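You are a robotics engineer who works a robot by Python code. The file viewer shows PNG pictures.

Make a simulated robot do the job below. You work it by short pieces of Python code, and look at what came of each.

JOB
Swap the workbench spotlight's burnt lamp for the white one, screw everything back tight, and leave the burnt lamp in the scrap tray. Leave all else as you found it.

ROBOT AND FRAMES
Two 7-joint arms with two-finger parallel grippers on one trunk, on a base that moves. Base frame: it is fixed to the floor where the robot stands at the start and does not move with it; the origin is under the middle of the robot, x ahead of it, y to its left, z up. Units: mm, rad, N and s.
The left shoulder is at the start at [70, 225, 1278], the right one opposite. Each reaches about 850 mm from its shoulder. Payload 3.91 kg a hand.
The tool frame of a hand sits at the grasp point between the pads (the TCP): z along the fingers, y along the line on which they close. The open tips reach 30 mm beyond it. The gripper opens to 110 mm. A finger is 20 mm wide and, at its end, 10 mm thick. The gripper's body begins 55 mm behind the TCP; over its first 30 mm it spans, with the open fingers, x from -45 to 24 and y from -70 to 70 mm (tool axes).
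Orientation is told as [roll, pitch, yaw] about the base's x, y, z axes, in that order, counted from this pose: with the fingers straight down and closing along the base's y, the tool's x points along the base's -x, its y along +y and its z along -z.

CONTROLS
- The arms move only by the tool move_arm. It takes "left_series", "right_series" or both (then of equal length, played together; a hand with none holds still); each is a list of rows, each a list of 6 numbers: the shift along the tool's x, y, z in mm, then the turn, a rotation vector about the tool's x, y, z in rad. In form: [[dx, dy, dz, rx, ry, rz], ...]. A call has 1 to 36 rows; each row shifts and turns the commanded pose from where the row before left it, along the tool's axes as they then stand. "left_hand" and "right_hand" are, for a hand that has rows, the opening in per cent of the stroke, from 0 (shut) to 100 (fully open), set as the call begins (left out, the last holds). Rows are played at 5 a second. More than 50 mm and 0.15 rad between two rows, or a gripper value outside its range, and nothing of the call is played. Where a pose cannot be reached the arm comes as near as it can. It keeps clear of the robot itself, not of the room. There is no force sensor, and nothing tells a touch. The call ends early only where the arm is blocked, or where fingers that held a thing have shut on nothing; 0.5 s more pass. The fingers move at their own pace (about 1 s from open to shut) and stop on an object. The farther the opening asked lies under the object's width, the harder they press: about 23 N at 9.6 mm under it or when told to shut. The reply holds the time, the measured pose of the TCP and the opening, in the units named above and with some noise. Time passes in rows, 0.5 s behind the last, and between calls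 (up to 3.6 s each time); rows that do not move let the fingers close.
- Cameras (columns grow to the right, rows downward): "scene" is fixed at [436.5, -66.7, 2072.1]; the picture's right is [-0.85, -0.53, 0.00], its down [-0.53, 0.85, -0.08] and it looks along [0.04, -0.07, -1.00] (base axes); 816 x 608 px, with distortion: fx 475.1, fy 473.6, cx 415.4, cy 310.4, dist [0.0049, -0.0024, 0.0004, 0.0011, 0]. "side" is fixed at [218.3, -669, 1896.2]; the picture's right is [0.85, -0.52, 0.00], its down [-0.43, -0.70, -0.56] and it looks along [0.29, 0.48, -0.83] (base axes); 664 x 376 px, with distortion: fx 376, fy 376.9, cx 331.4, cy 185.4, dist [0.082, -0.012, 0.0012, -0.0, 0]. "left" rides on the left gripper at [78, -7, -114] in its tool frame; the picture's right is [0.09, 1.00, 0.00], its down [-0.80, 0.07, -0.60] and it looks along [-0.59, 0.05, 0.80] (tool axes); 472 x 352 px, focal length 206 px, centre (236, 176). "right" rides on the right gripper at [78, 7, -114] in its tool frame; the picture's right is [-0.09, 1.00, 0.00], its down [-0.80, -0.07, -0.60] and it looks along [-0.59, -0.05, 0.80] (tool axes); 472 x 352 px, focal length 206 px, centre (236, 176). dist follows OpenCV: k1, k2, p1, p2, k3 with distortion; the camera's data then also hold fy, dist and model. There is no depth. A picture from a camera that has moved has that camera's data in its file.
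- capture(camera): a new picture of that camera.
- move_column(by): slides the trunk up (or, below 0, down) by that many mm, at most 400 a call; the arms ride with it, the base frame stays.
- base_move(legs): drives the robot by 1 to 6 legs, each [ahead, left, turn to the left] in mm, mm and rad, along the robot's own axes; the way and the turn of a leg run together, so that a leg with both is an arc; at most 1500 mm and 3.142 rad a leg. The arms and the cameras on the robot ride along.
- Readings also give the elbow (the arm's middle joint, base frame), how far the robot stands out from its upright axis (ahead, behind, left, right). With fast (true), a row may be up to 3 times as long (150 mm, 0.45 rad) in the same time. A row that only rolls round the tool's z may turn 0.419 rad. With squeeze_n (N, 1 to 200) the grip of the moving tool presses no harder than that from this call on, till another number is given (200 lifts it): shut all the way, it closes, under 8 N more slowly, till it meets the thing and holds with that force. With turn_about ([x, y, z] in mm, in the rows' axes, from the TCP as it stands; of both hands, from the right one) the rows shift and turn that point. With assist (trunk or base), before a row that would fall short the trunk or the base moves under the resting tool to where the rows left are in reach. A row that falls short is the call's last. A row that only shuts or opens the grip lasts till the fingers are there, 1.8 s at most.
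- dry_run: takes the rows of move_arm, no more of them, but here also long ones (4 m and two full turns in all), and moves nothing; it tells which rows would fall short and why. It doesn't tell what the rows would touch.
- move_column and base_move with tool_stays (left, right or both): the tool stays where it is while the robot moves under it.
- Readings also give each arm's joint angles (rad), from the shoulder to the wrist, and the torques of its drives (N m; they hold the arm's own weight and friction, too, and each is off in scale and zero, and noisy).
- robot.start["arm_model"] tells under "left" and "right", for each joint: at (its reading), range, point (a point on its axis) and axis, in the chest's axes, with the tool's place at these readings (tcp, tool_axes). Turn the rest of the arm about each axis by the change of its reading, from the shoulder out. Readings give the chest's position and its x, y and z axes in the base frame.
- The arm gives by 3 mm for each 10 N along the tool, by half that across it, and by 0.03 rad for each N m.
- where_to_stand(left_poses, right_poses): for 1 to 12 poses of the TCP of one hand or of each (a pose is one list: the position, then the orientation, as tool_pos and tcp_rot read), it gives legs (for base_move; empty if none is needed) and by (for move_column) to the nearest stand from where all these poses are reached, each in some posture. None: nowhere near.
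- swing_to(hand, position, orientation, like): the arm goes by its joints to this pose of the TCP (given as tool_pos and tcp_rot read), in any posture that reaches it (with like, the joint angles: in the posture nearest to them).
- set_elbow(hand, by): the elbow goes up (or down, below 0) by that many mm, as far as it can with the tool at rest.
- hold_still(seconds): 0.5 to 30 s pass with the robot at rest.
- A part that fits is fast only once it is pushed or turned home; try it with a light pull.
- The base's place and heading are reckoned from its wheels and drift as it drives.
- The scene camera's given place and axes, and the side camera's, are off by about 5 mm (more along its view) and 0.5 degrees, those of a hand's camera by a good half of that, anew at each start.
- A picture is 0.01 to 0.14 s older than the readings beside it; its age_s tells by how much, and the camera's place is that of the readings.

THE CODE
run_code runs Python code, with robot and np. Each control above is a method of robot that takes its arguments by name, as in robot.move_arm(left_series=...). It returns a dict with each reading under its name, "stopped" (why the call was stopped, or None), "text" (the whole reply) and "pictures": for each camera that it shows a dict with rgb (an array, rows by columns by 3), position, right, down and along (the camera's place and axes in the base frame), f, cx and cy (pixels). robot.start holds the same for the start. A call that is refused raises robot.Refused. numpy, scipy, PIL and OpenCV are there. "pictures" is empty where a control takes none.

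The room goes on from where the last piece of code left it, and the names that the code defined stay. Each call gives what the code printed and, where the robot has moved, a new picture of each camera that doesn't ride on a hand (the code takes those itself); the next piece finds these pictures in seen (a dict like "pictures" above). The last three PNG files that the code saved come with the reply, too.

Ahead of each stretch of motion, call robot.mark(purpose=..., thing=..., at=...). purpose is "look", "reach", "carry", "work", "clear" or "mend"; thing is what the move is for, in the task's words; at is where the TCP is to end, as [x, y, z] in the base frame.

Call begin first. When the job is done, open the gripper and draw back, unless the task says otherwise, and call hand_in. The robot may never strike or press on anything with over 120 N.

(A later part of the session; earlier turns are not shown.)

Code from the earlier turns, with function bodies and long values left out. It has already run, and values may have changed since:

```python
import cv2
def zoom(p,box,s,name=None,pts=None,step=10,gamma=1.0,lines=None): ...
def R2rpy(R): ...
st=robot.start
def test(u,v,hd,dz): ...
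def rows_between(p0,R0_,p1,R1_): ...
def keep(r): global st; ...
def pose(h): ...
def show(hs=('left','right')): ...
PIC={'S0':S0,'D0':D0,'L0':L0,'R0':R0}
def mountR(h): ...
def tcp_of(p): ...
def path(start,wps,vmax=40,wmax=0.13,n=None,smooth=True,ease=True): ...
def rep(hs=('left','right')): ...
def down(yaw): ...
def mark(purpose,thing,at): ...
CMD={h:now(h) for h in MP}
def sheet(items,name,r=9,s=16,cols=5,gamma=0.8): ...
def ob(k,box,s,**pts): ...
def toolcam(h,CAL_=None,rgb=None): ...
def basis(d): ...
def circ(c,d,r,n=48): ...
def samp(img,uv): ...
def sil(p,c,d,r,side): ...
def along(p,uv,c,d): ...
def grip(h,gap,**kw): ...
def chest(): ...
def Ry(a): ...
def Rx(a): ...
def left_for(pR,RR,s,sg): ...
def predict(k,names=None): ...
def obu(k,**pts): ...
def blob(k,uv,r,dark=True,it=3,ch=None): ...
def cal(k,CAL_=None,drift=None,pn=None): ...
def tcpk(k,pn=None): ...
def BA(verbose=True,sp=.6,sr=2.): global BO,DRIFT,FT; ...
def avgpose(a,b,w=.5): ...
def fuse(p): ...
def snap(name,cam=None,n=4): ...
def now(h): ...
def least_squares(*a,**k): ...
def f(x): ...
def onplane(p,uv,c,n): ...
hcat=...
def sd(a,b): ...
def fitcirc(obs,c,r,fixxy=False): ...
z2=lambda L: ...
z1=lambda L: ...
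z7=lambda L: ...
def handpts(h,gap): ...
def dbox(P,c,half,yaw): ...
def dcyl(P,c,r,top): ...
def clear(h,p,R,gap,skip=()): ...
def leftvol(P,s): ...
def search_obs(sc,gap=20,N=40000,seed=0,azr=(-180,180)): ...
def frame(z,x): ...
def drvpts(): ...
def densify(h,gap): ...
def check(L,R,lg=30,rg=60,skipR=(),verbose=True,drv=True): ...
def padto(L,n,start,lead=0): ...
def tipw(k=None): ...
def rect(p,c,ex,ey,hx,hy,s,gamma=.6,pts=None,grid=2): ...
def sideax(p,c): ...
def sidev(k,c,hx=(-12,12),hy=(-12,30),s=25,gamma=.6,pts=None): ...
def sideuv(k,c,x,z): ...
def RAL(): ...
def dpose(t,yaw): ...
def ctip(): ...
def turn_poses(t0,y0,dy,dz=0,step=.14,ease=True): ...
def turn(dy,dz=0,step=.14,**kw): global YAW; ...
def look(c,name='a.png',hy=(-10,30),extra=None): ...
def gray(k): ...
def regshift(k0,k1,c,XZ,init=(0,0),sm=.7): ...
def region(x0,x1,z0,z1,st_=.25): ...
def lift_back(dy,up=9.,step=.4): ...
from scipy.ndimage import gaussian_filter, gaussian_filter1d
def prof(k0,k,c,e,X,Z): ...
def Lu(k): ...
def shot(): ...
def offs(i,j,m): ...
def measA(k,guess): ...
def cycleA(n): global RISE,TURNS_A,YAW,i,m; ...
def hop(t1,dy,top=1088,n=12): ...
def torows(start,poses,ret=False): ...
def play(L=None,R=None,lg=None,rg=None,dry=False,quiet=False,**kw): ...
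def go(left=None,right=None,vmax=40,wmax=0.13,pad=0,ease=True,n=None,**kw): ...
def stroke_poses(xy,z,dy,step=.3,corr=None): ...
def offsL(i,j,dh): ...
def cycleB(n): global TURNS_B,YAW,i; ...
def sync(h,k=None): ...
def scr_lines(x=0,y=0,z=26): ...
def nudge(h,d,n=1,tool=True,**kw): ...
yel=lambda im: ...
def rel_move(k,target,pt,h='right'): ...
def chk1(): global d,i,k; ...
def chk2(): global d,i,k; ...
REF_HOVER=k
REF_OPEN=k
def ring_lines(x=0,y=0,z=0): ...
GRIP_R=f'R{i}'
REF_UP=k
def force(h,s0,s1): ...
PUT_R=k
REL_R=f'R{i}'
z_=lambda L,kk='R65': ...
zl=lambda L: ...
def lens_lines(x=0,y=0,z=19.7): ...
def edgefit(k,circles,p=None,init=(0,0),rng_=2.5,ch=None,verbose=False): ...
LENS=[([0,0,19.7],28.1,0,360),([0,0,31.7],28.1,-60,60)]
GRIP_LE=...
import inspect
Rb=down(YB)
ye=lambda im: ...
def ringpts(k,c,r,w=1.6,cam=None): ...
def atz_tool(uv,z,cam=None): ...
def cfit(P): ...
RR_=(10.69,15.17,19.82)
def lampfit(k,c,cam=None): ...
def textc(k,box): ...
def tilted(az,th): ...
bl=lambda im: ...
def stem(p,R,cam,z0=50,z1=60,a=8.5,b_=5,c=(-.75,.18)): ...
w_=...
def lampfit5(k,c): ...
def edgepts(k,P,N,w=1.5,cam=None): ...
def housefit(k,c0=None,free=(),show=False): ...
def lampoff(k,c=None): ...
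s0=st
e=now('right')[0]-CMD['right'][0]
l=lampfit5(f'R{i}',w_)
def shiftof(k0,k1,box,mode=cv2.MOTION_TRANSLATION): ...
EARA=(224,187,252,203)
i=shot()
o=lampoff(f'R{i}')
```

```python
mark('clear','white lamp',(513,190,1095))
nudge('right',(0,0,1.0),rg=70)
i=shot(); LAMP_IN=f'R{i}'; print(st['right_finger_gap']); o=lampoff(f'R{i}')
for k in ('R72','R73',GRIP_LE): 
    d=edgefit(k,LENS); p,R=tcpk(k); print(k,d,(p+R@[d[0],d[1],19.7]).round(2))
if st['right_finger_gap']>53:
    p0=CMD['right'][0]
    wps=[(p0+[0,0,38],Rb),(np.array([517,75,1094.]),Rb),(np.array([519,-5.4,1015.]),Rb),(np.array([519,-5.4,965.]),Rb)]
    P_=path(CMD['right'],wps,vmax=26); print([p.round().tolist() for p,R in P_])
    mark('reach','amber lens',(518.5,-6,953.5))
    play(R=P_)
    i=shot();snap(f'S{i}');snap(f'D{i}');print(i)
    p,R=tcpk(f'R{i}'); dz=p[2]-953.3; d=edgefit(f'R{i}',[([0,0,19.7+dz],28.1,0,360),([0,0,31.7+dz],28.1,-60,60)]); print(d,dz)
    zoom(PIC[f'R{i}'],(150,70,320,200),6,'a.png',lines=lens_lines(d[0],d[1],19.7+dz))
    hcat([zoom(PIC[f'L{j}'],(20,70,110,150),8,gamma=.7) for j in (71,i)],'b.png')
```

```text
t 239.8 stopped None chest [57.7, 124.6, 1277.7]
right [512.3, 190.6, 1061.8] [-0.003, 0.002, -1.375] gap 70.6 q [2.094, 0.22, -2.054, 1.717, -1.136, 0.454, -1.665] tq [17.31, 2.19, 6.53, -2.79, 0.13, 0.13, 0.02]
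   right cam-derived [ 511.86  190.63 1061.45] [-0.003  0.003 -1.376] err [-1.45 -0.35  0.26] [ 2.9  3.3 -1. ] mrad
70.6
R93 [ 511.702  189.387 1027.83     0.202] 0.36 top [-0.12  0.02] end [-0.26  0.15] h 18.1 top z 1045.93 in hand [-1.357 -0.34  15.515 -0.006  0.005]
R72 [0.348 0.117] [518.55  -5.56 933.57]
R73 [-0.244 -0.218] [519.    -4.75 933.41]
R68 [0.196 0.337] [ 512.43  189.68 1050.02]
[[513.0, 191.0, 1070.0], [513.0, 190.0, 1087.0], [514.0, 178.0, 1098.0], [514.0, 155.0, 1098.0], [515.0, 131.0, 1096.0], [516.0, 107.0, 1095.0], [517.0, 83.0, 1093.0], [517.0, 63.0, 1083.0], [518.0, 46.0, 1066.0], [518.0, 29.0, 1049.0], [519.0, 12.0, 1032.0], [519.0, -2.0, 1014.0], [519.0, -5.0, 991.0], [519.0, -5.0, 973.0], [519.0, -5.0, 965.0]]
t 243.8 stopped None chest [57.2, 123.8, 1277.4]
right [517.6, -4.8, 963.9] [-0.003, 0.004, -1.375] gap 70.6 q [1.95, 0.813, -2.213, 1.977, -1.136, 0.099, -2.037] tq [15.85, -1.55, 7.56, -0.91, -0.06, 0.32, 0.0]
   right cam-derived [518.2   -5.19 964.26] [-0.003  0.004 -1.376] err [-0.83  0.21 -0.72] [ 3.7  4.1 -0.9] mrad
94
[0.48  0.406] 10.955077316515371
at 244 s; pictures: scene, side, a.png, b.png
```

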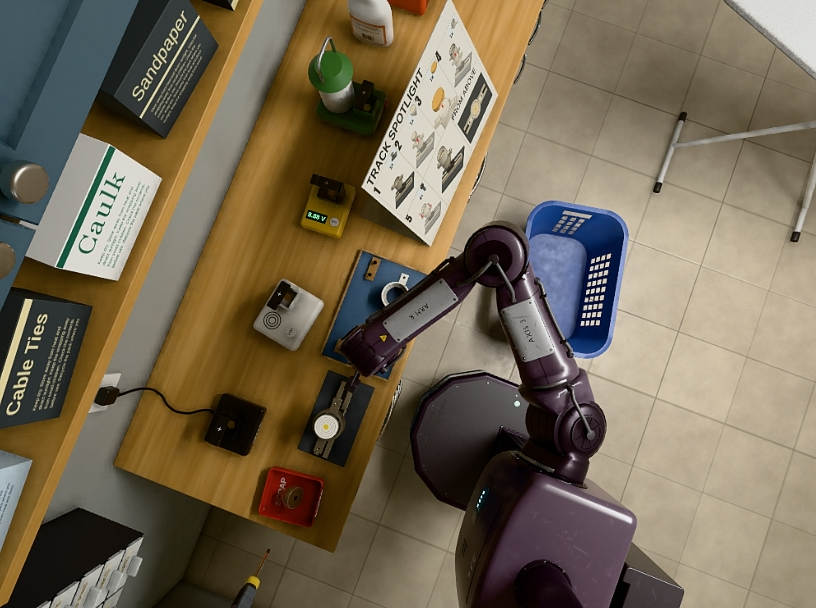

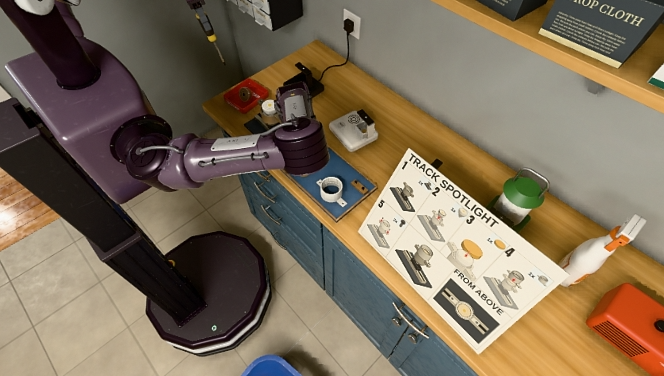

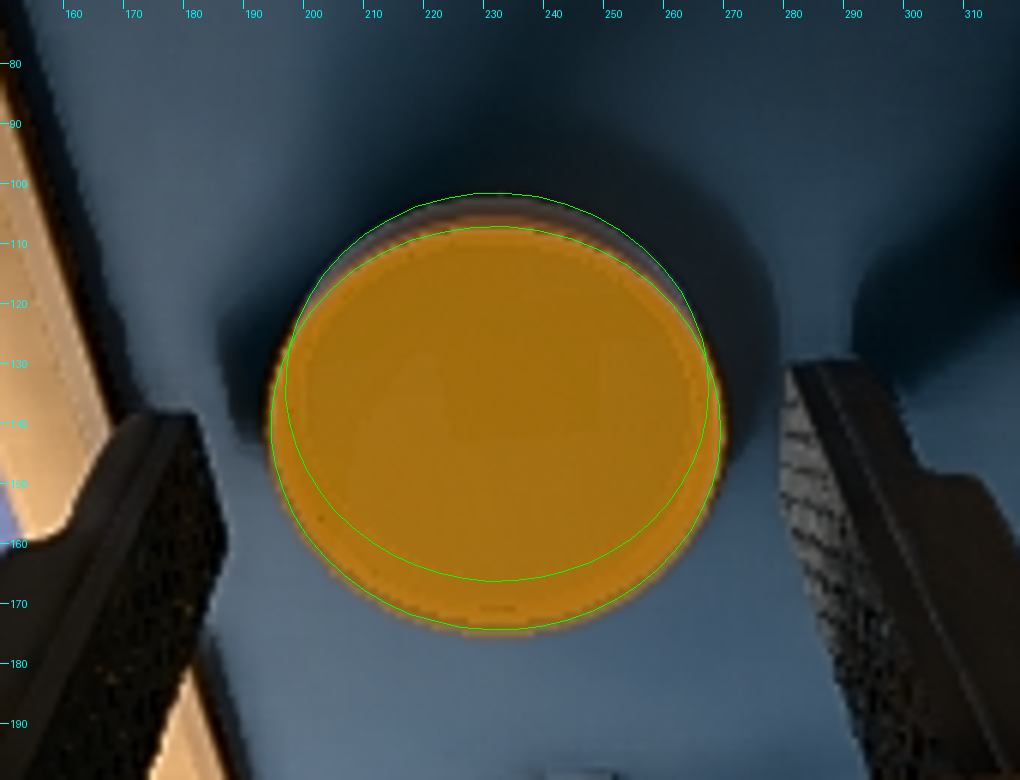

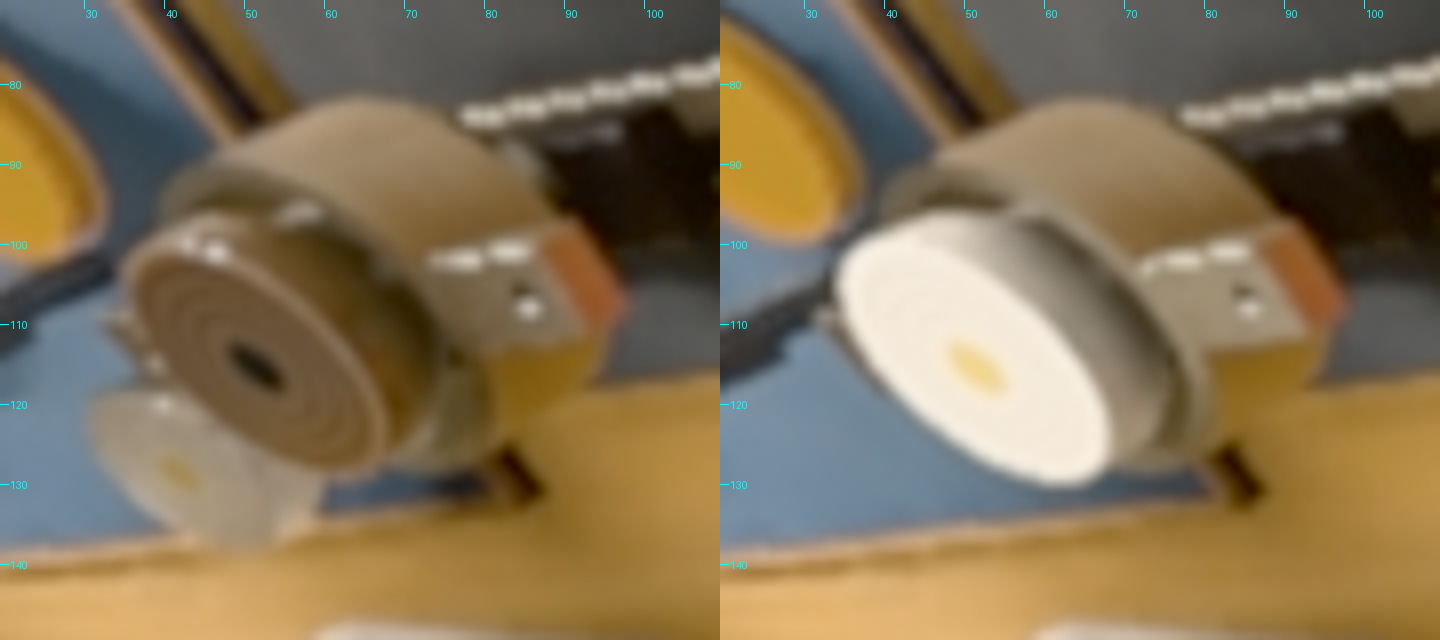

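```python
def lensfit(k,z0=19.7):
    a=np.radians(np.r_[100:261:4,70:86:4,275:291:4]); n=np.c_[np.cos(a),np.sin(a),0*a]; a2=np.radians(np.r_[-45:46:4]); n2=np.c_[np.cos(a2),np.sin(a2),0*a2]
    x=np.r_[edgefit(k,[([0,0,z0],28.1,0,360),([0,0,z0+12],28.1,-60,60)]),z0]
    for it in range(2):
        U=[edgepts(k,x+n*28.1,n,w=1.)[0],edgepts(k,x+[0,0,12]+n2*28.1,n2,w=1.)[0]]
        f=lambda v:np.concatenate([np.linalg.norm(np.array([atz_tool(u,v[2]+dz) for u in uv])[:,:2]-v[:2],axis=1)-28.1 for uv,dz in zip(U,(0,12))])
        x=least_squares(f,x,loss='soft_l1',f_scale=.1).x
    return x.round(2)
nudge('right',(0.3,0.5,10.3),n=2)
grip('right',0,squeeze_n=18)
i=shot(); GRIP_LE2=f'R{i}'; print(i,[lensfit(k) for k in (GRIP_LE,'R71','R72',GRIP_LE2)])
if abs(st['right_finger_gap']-56.3)<1:
    p0=CMD['right'][0]
    wps=[(p0+[0,0,50],Rb),(np.array([517,80,1098.]),Rb),(np.array([513.2,191,1104.]),Rb),(np.array([513.2,191,1084.]),Rb)]
    P_=path(CMD['right'],wps,vmax=24); print([p.round().tolist() for p,R in P_])
    mark('carry','amber lens',(512.3,189.5,1069.5))
    play(R=P_)
    i=shot(); print(i,lensfit(f'R{i}'))
    for k in (GRIP_LE,'R69',f'R{i}'):
        x,t,e=housefit(k); p,R=tcpk(k); l=lensfit(k); print(k,x.round(2),e,(R.T@((p+R@l-x[:3])*[1,1,0])).round(2))
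    hcat([zoom(PIC[k],(170,30,300,205),5,gamma=.7) for k in (GRIP_LE,f'R{i}')],'a.png')
    hcat([zoom(PIC[f'L{j}'],(10,70,110,150),8,gamma=.7) for j in (68,i)],'b.png')
```

```text
t 244.6 stopped None chest [57.4, 124.0, 1277.4]
right [518.8, -3.6, 955.4] [-0.003, 0.002, -1.375] gap 70.6 q [1.922, 0.801, -2.218, 1.965, -1.117, 0.08, -2.039] tq [15.37, -0.7, 7.04, -0.33, 0.07, 0.13, 0.04]
   right cam-derived [519.35  -4.07 954.48] [-0.003  0.004 -1.376] err [-0.11  0.94 -0.19] [ 3.8  3.9 -0.9] mrad
t 245.8 stopped None chest [57.0, 123.9, 1277.4]
right [520.0, -3.8, 954.4] [-0.001, 0.004, -1.375] gap 56.2 q [1.923, 0.803, -2.218, 1.962, -1.117, 0.082, -2.042] tq [14.99, -1.64, 7.51, -0.94, 0.16, 0.2, -0.06]
   right cam-derived [520.    -3.96 953.93] [-0.002  0.004 -1.375] err [ 0.54  1.05 -0.74] [3.7 2.5 0.1] mrad
95 [array([ 0.48,  0.3 , 18.51]), array([-0.12,  0.52, 20.32]), array([-0.05,  0.52, 19.99]), array([-0.51,  0.65, 20.24])]
[[519.0, -5.0, 963.0], [519.0, -5.0, 980.0], [519.0, -2.0, 1003.0], [519.0, 10.0, 1021.0], [519.0, 26.0, 1038.0], [518.0, 41.0, 1056.0], [518.0, 57.0, 1073.0], [517.0, 73.0, 1089.0], [517.0, 93.0, 1098.0], [516.0, 116.0, 1100.0], [515.0, 139.0, 1101.0], [514.0, 162.0, 1102.0], [513.0, 183.0, 1102.0], [513.0, 191.0, 1092.0], [513.0, 191.0, 1084.0]]
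t 249.3 stopped None chest [57.4, 124.9, 1277.9]
right [511.9, 191.9, 1084.1] [-0.001, 0.004, -1.375] gap 56.2 q [2.124, 0.232, -2.012, 1.71, -1.189, 0.489, -1.686] tq [16.92, 1.68, 6.89, -3.24, 0.14, 0.15, 0.04]
   right cam-derived [ 512.15  192.03 1084.5 ] [-0.001  0.005 -1.375] err [-1.06  1.06  0.51] [ 5.4  1.8 -0.4] mrad
96 [ 1.47  0.57 17.22]
R68 [ 511.52  189.56 1027.78    0.2 ] 0.51 [ 0.22  0.88 -0.  ]
R69 [ 511.97  188.93 1027.39    0.2 ] 0.46 [ 0.25  1.1  -0.  ]
R96 [ 511.77  190.27 1026.97    0.2 ] 0.38 [3.21 1.27 0.02]
at 249 s; pictures: scene, side, a.png, b.png
```

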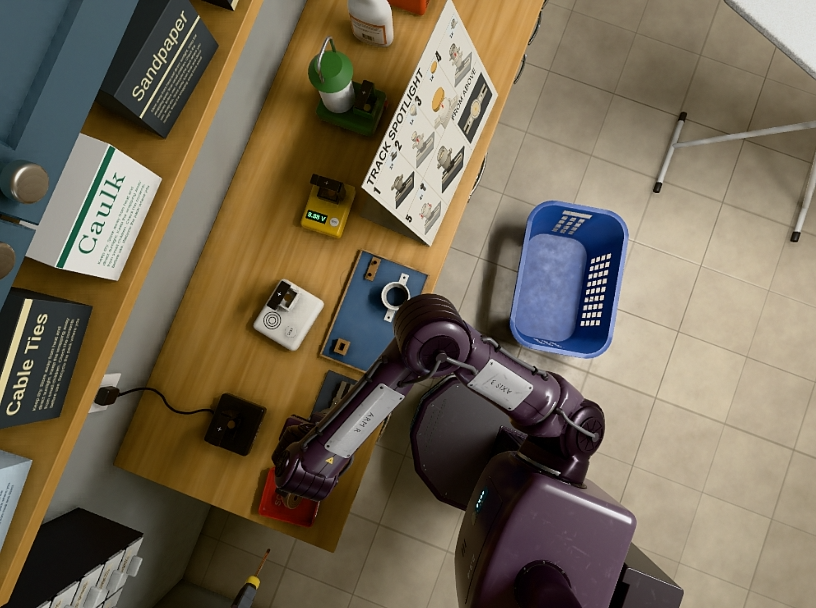

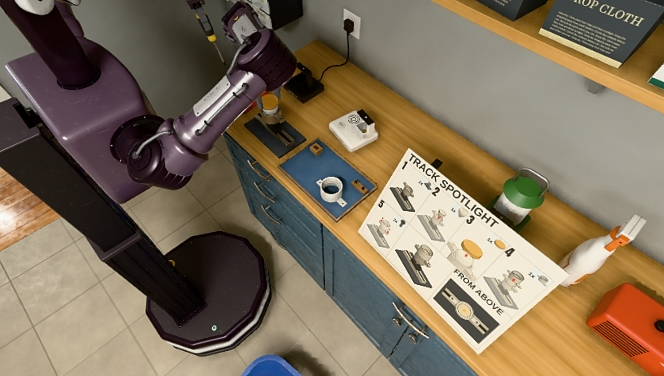

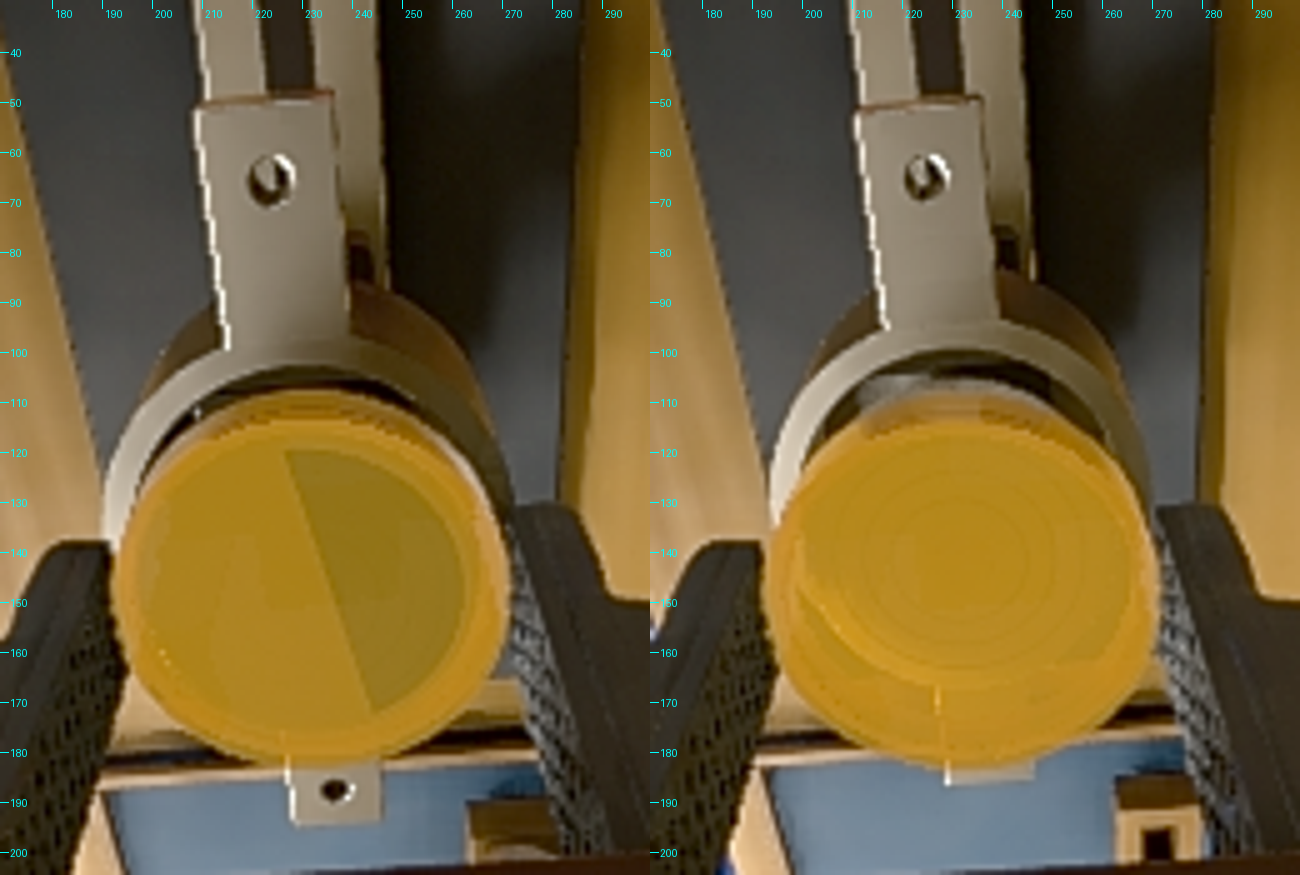

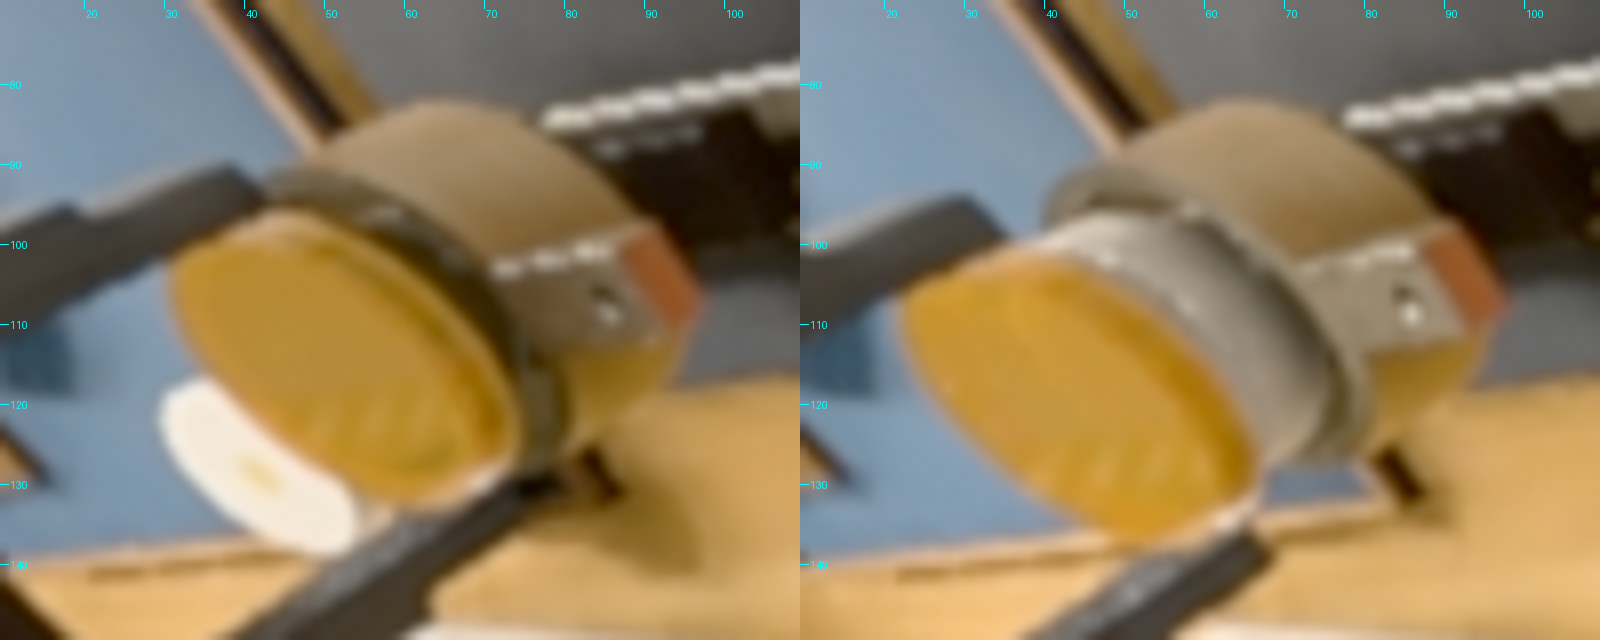

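```python
LE_=np.array([-.15,.3,19.8])
def through(k):
    x,t,e=housefit(k); p,R=tcpk(k); c=R.T@(np.r_[x[:2],1046]-p)
    F=[cfit(np.array([atz_tool(u,c[2]) for u in ringpts(k,c,r,w=1.3)])) for r in RR_]
    print(k,'by housing',c.round(2),'by rings',[(f[0].round(2).tolist(),round(f[1],2)) for f in F]); return c,np.mean([f[0][:2] for f in F],0)
c,c2=through('R96'); through('R68')
d=(c[:2]+c2)/2-LE_[:2]; print(d)
s0=st
nudge('right',(d[0],d[1],5),n=2)
i=shot(); c,c2=through(f'R{i}'); d=(c[:2]+c2)/2-LE_[:2]; print(i,d)
```

```text
R96 by housing [-1.85 -0.69 38.5 ] by rings [([-1.55, -0.54, 10.71], np.float64(0.13)), ([-1.55, -0.58, 15.13], np.float64(0.12)), ([-1.53, -0.54, 19.81], np.float64(0.11))]
R68 by housing [ 0.25 -0.56 23.72] by rings [([0.17, -0.53, 10.7], np.float64(0.25)), ([0.21, -0.64, 15.23], np.float64(0.45)), ([0.17, -0.49, 19.74], np.float64(0.34))]
[-1.545 -0.922]
t 250.8 stopped None chest [57.4, 125.1, 1277.8]
right [512.0, 189.0, 1079.0] [0.0, 0.004, -1.375] gap 56.2 q [2.117, 0.239, -2.018, 1.719, -1.182, 0.476, -1.684] tq [17.79, 2.79, 7.38, -3.31, -0.01, 0.2, -0.11]
   right cam-derived [ 511.48  189.09 1079.15] [-0.     0.004 -1.376] err [-1.13 -0.23  0.16] [ 4.3  1.2 -0.7] mrad
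R97 by housing [ 0.25 -0.   33.15] by rings [([0.37, 0.07, 10.71], np.float64(0.14)), ([0.32, 0.12, 15.17], np.float64(0.13)), ([0.34, 0.12, 19.86], np.float64(0.14))]
97 [ 0.447 -0.248]
at 251 s; pictures: scene, side
```

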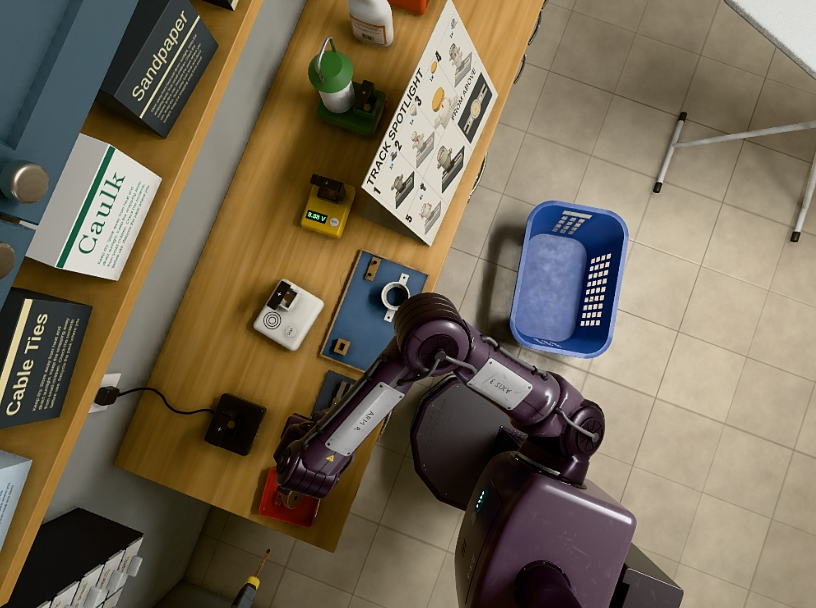

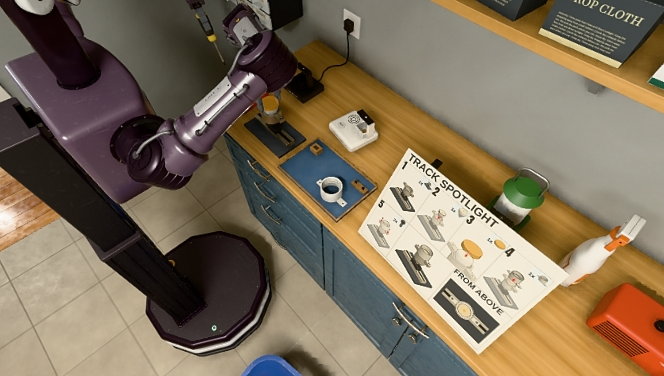

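```python
mark('work','amber lens',(512.0,189.5,1069.6))
nudge('right',(.3,-.1,5),n=2)
e=now('right')[0]-CMD['right'][0]; print(force('right',s0,st).round(1),e)
if e[2]<1.3:
    p,R=CMD['right']; play(R=[(p+[0,0,-z],R) for z in (3,5.5,7.5)])
i=shot(); through(f'R{i}'); print(force('right',s0,st).round(1))
hcat([zoom(PIC[k],(170,30,300,205),5,gamma=.7) for k in (GRIP_LE,f'R{i}')],'a.png')
hcat([zoom(PIC[f'L{j}'],(10,70,110,150),8,gamma=.7) for j in (68,i)],'b.png')
```

```text
t 251.4 stopped None chest [57.4, 125.2, 1277.8]
right [512.0, 189.1, 1074.9] [0.0, 0.004, -1.375] gap 56.2 q [2.107, 0.237, -2.021, 1.723, -1.176, 0.464, -1.679] tq [16.93, 2.23, 7.18, -3.13, -0.05, 0.24, 0.03]
   right cam-derived [ 511.76  189.71 1074.97] [ 0.     0.005 -1.375] err [-0.71  0.11  0.98] [ 5.2  0.8 -0.3] mrad
[ 0.4  0.8 -1.1] [-0.706  0.11   0.983]
t 252.2 stopped None chest [57.0, 125.3, 1278.0]
right [511.9, 189.5, 1070.8] [0.0, 0.004, -1.375] gap 56.2 q [2.096, 0.237, -2.026, 1.721, -1.169, 0.454, -1.679] tq [14.62, 1.06, 5.34, -2.07, -0.14, 0.32, 0.01]
   right cam-derived [ 511.66  189.92 1069.81] [ 0.001  0.006 -1.375] err [-0.81  0.32  3.31] [ 6.2  0.5 -0.1] mrad
R98 by housing [-0.06  0.45 23.81] by rings [([-0.12, 0.45, 10.75], np.float64(0.08)), ([-0.14, 0.45, 15.26], np.float64(0.08)), ([-0.12, 0.44, 19.91], np.float64(0.1))]
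[0.8 1.1 5.2]
at 252 s; pictures: scene, side, a.png, b.png
```

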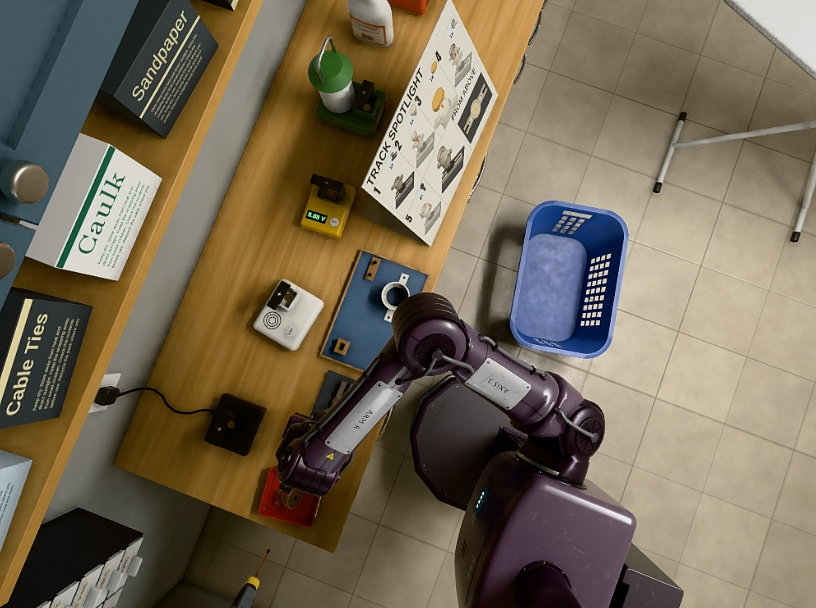

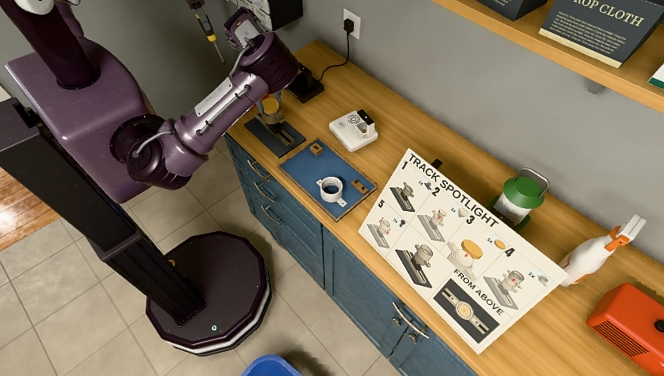

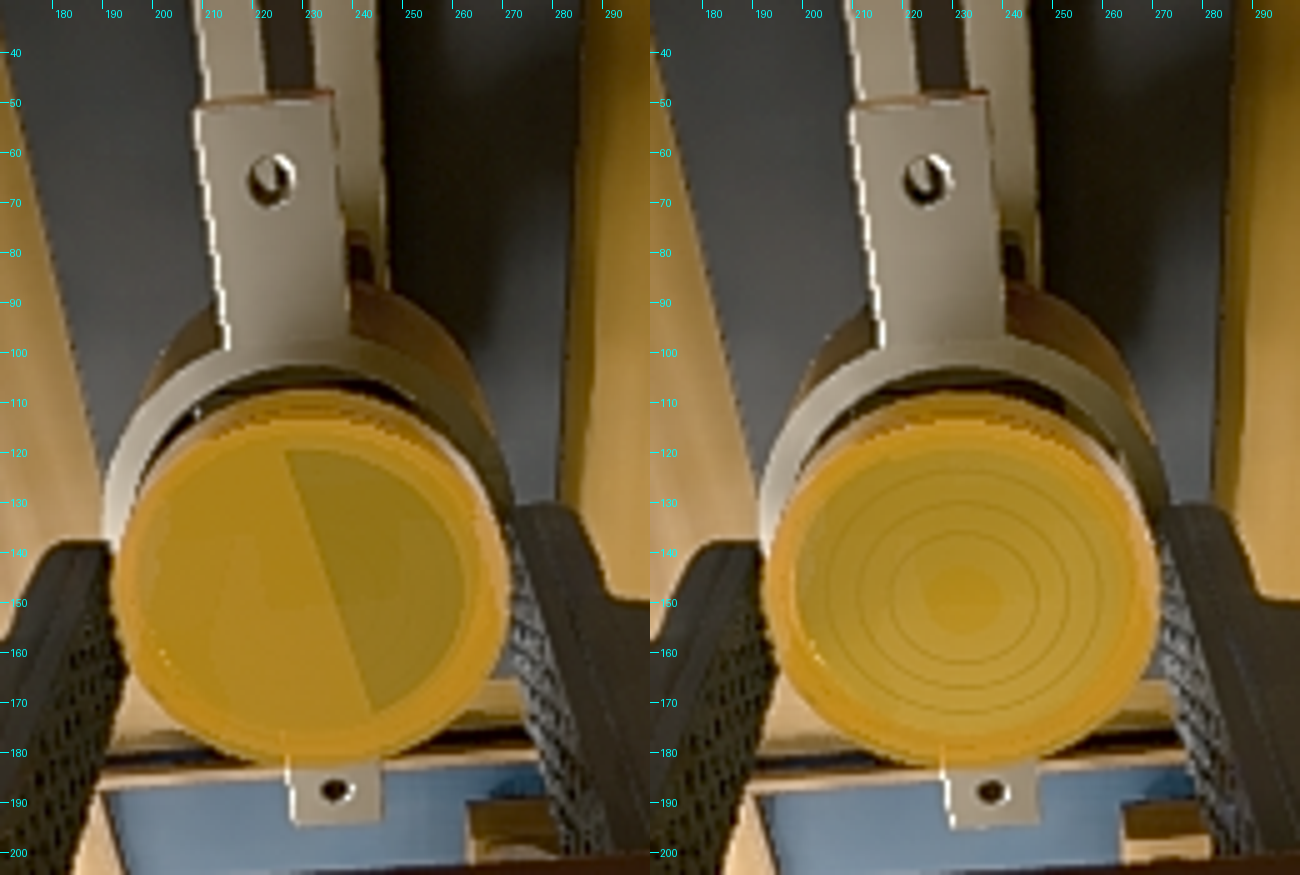

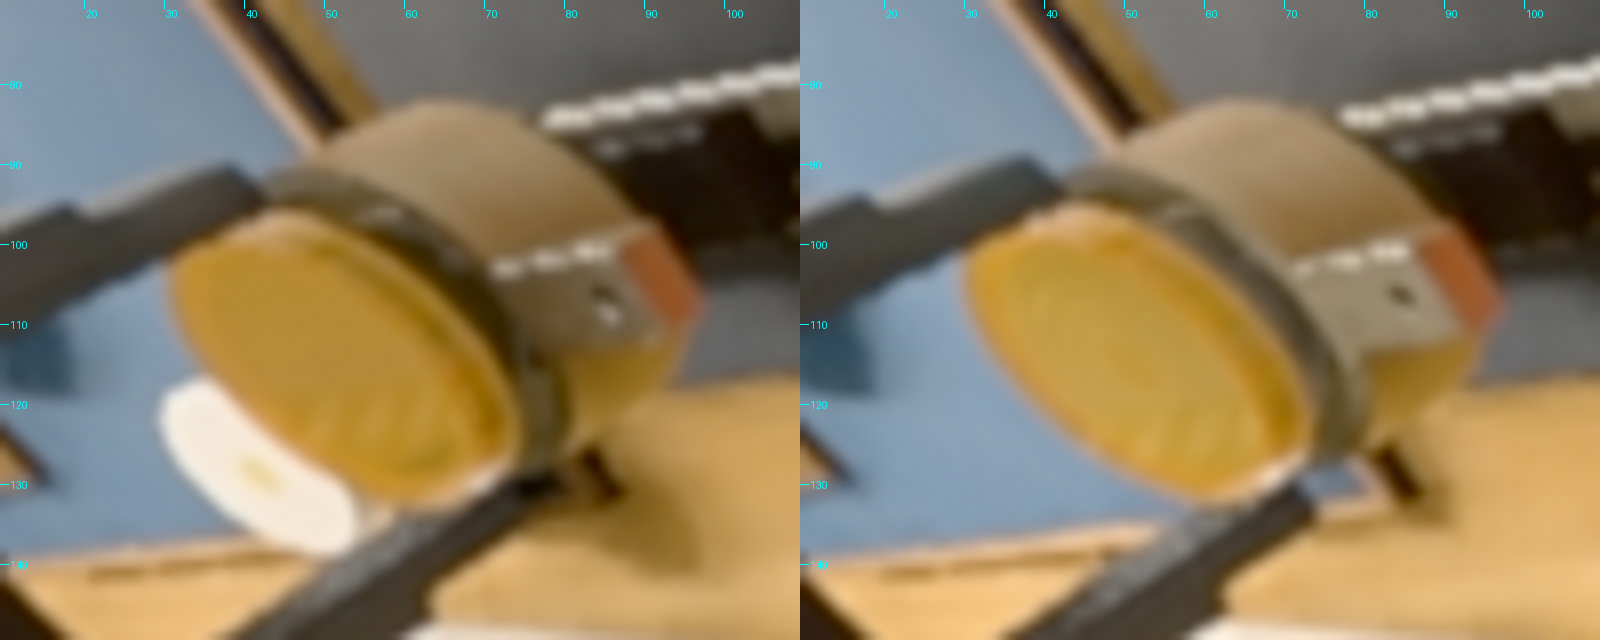

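```python
nudge('right',(0,0,-4.5),n=2)
i=shot(); through(f'R{i}'); print(force('right',s0,st).round(1),shiftof('R98',f'R{i}',(226,185,250,198)),shiftof('R68','R69',(226,185,250,198)))
for k in (REF_HOVER,REF_OPEN,GRIP_R,REF_UP,PUT_R,REL_R): print(k,tcpk(k)[0].round(2),R2rpy(tcpk(k)[1]).round(4))
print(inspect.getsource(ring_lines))
hcat([zoom(PIC[k],(160,20,310,210),3.2,gamma=.7) for k in (REF_OPEN,GRIP_R,REF_UP,REL_R)],'a.png')
```

```text
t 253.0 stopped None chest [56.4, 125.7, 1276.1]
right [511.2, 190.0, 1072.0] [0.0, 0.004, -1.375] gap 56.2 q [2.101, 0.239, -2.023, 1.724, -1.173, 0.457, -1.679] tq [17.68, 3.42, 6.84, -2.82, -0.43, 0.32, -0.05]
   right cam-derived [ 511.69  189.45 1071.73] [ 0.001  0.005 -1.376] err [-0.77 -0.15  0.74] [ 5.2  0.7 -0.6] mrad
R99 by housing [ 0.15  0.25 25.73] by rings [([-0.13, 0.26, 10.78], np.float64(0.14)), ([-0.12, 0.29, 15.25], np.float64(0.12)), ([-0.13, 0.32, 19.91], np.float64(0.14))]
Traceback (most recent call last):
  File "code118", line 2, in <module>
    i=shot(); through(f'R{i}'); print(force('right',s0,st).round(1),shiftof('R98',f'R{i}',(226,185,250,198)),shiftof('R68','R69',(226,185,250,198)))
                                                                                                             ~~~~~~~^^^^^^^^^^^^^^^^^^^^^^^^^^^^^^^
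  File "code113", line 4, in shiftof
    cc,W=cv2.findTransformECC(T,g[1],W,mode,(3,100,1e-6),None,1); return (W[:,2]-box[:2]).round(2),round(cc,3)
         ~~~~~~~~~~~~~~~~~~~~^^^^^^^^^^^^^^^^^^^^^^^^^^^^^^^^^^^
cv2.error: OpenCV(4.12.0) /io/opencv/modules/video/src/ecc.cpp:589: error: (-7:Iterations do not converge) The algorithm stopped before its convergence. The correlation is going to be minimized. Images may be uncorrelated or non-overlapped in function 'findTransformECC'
at 253 s; pictures: scene, side
```

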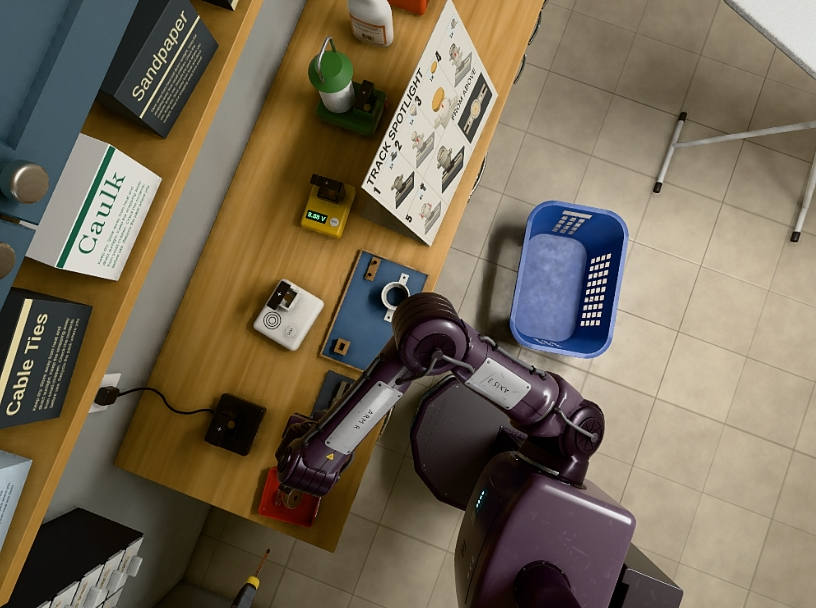

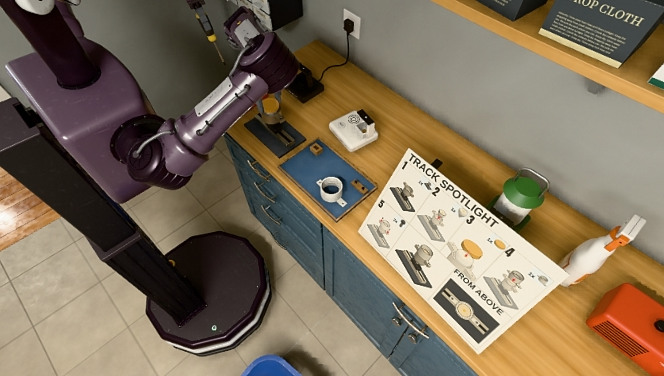

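```python
mark('work','amber lens',(512.0,189.6,1069.6))
p,R=CMD['right']; play(R=[(p+[0,0,z],R) for z in (4,9,11)])
i=shot(); c,c2=through(f'R{i}'); d=c2-[-.13,.4]; print(d)
p,R=CMD['right']; p=p+R@[d[0],d[1],0]
play(R=[(p+[0,0,-z],R) for z in (2,5,8)])
e=now('right')[0]-CMD['right'][0]; print(force('right',s0,st).round(1),e)
if now('right')[0][2]<1076.5:
    p,R=CMD['right']; play(R=[(p+[0,0,-z],R) for z in (3.5,7,9.5,11)])
i=shot(); through(f'R{i}'); print(force('right',s0,st).round(1),shiftof('R98',f'R{i}',(226,185,250,198)))
hcat([zoom(PIC[k],(170,30,300,205),5,gamma=.7) for k in ('R98',f'R{i}')],'b.png')
for k in (REF_HOVER,REF_OPEN,GRIP_R,REF_UP,PUT_R,REL_R): print(k,tcpk(k)[0].round(2),R2rpy(tcpk(k)[1]).round(4))
hcat([zoom(PIC[k],(160,20,310,210),3.2,gamma=.7) for k in (REF_OPEN,GRIP_R,REF_UP,REL_R)],'a.png')
```

```text
t 253.8 stopped None chest [56.1, 125.3, 1276.1]
right [512.0, 190.2, 1082.3] [-0.001, 0.002, -1.375] gap 56.2 q [2.119, 0.239, -2.012, 1.719, -1.189, 0.48, -1.686] tq [17.67, 2.66, 7.48, -3.66, 0.05, 0.2, -0.05]
   right cam-derived [ 512.32  189.95 1081.84] [-0.001  0.003 -1.375] err [-0.14  0.35 -0.15] [ 3.2  1.8 -0.4] mrad
R100 by housing [ 0.38  0.67 35.84] by rings [([0.78, 0.79, 10.68], np.float64(0.13)), ([0.71, 0.75, 15.19], np.float64(0.14)), ([0.66, 0.74, 19.76], np.float64(0.24))]
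[0.846 0.36 ]
t 254.7 stopped None chest [56.3, 125.3, 1276.1]
right [510.4, 189.9, 1076.1] [0.0, 0.004, -1.373] gap 56.2 q [2.105, 0.237, -2.018, 1.721, -1.18, 0.464, -1.681] tq [17.07, 2.37, 7.41, -3.83, 0.15, 0.01, 0.02]
   right cam-derived [ 510.83  189.8  1075.83] [-0.     0.005 -1.374] err [-1.85 -0.76  1.84] [5.1 1.4 1.2] mrad
[-0.8 -0.1 -1.1] [-1.851 -0.762  1.839]
t 255.7 stopped None chest [55.3, 125.0, 1277.3]
right [510.4, 191.6, 1070.3] [-0.001, 0.004, -1.375] gap 56.2 q [2.089, 0.232, -2.025, 1.71, -1.173, 0.456, -1.684] tq [10.59, 0.09, 3.21, -1.93, 0.43, -0.31, -0.07]
   right cam-derived [ 510.58  191.59 1069.33] [-0.002  0.006 -1.376] err [-2.1   1.03  6.34] [ 5.5  3.4 -0.8] mrad
R101 by housing [-0.8   0.82 23.33] by rings [([-0.81, 0.91, 10.72], np.float64(0.09)), ([-0.82, 0.9, 15.22], np.float64(0.07)), ([-0.81, 0.93, 19.87], np.float64(0.1))]
[-2.2 -1.6 16.6] (array([0.69, 0.78]), 0.974)
R57 [ 510.38  189.42 1121.32] [ 0.002  0.001 -1.373]
R58 [ 512.41  190.19 1069.52] [ 0.002 -0.001 -1.371]
R59 [ 512.73  190.16 1069.92] [ 0.001 -0.002 -1.371]
R61 [ 511.95  188.79 1112.67] [-0.    -0.004 -1.372]
R63 [ 547.6  -130.19  964.67] [ 0.002 -0.002 -1.373]
R64 [ 547.61 -130.83  963.38] [-0.001 -0.002 -1.371]
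at 256 s; pictures: scene, side, b.png, a.png
```

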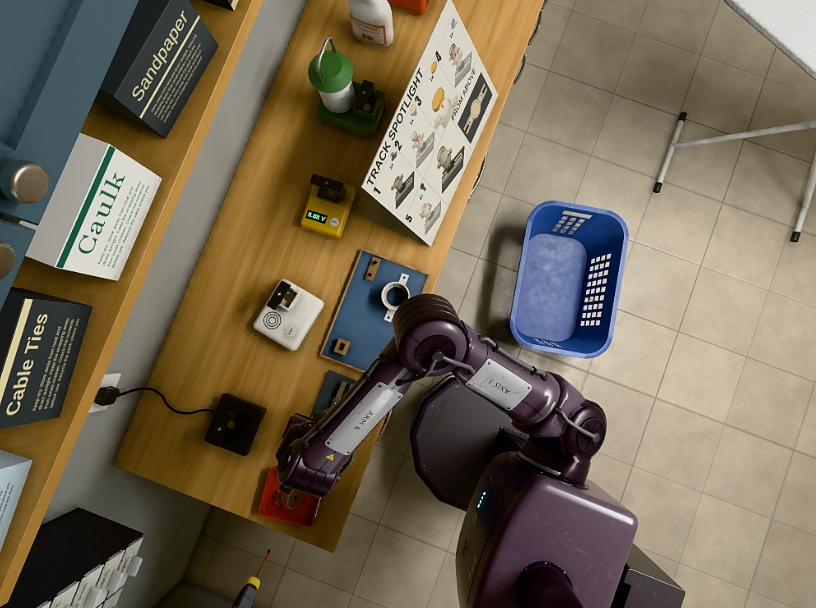

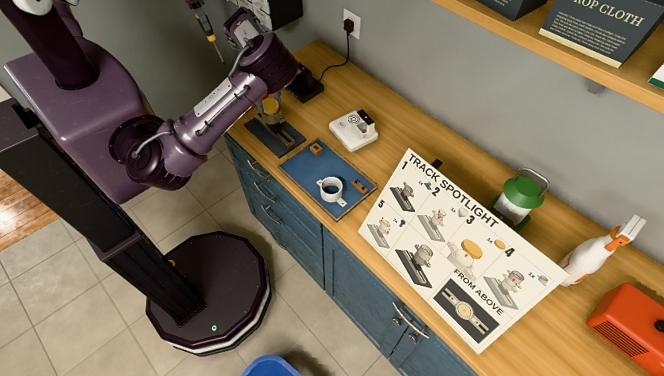

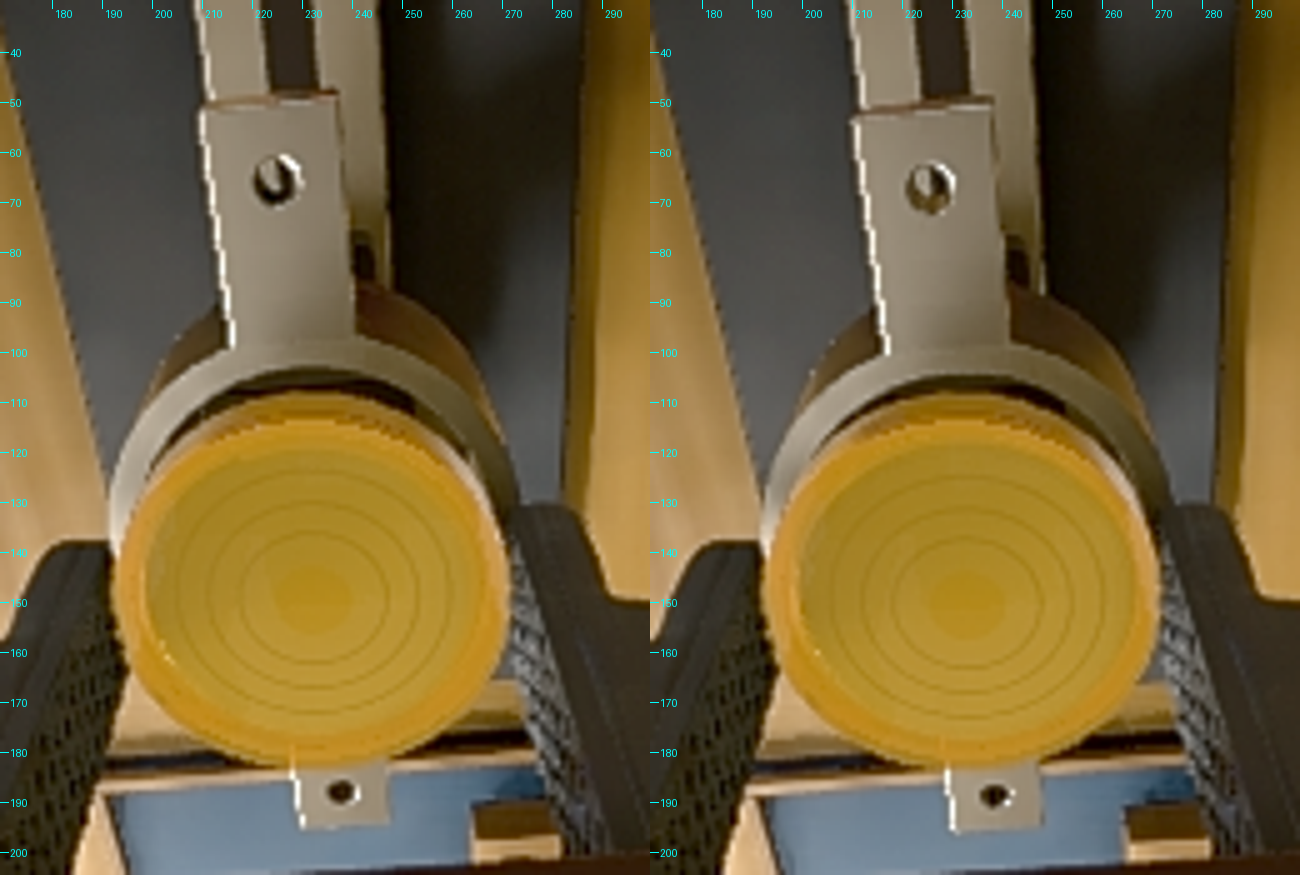

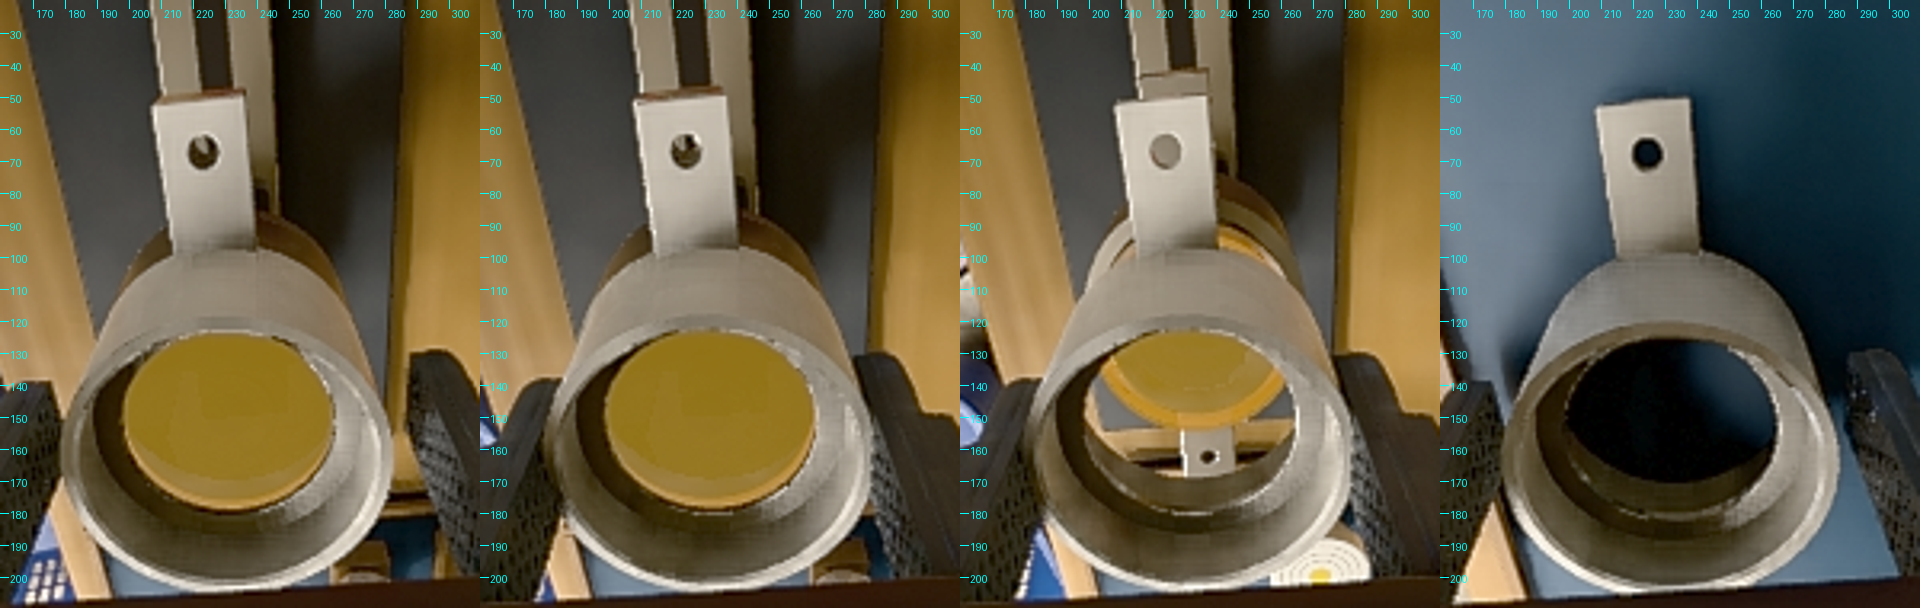

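```python
nudge('right',(-.45,.3,-6.0),n=2)
i=shot(); c,c2=through(f'R{i}'); print(i,force('right',s0,st).round(1),shiftof('R98',f'R{i}',(226,185,250,198)))
print(lampfit('R98',(0,.4,23.8)),lampfit('R101',(-.8,.9,23.5)),lampfit(f'R{i}',np.r_[c2,23.6]))
hcat([zoom(PIC[k],(180,95,285,200),7,gamma=.9) for k in ('R98',f'R{i}')],'b.png')
```

```text
t 256.5 stopped None chest [56.5, 126.2, 1276.9]
right [510.9, 191.7, 1070.4] [-0.001, 0.004, -1.375] gap 56.2 q [2.093, 0.234, -2.021, 1.716, -1.175, 0.456, -1.681] tq [16.88, 2.37, 6.49, -2.89, -0.16, 0.19, -0.02]
   right cam-derived [ 511.08  191.71 1069.5 ] [-0.002  0.005 -1.375] err [-1.97  1.49  0.51] [ 5.2  3.7 -0.4] mrad
R102 by housing [-0.84  0.39 23.5 ] by rings [([-0.96, 0.37, 10.71], np.float64(0.08)), ([-0.97, 0.36, 15.22], np.float64(0.08)), ([-0.94, 0.35, 19.87], np.float64(0.1))]
102 [ 0.1  1.3 -0.1] (array([-0.02,  0.83]), 0.993)
(array([ 0.257,  0.489, 23.11 ]), 0.09) (array([-0.59 ,  0.942, 22.929]), 0.09) (array([-0.735,  0.379, 23.096]), 0.09)
at 257 s; pictures: scene, side, b.png
```

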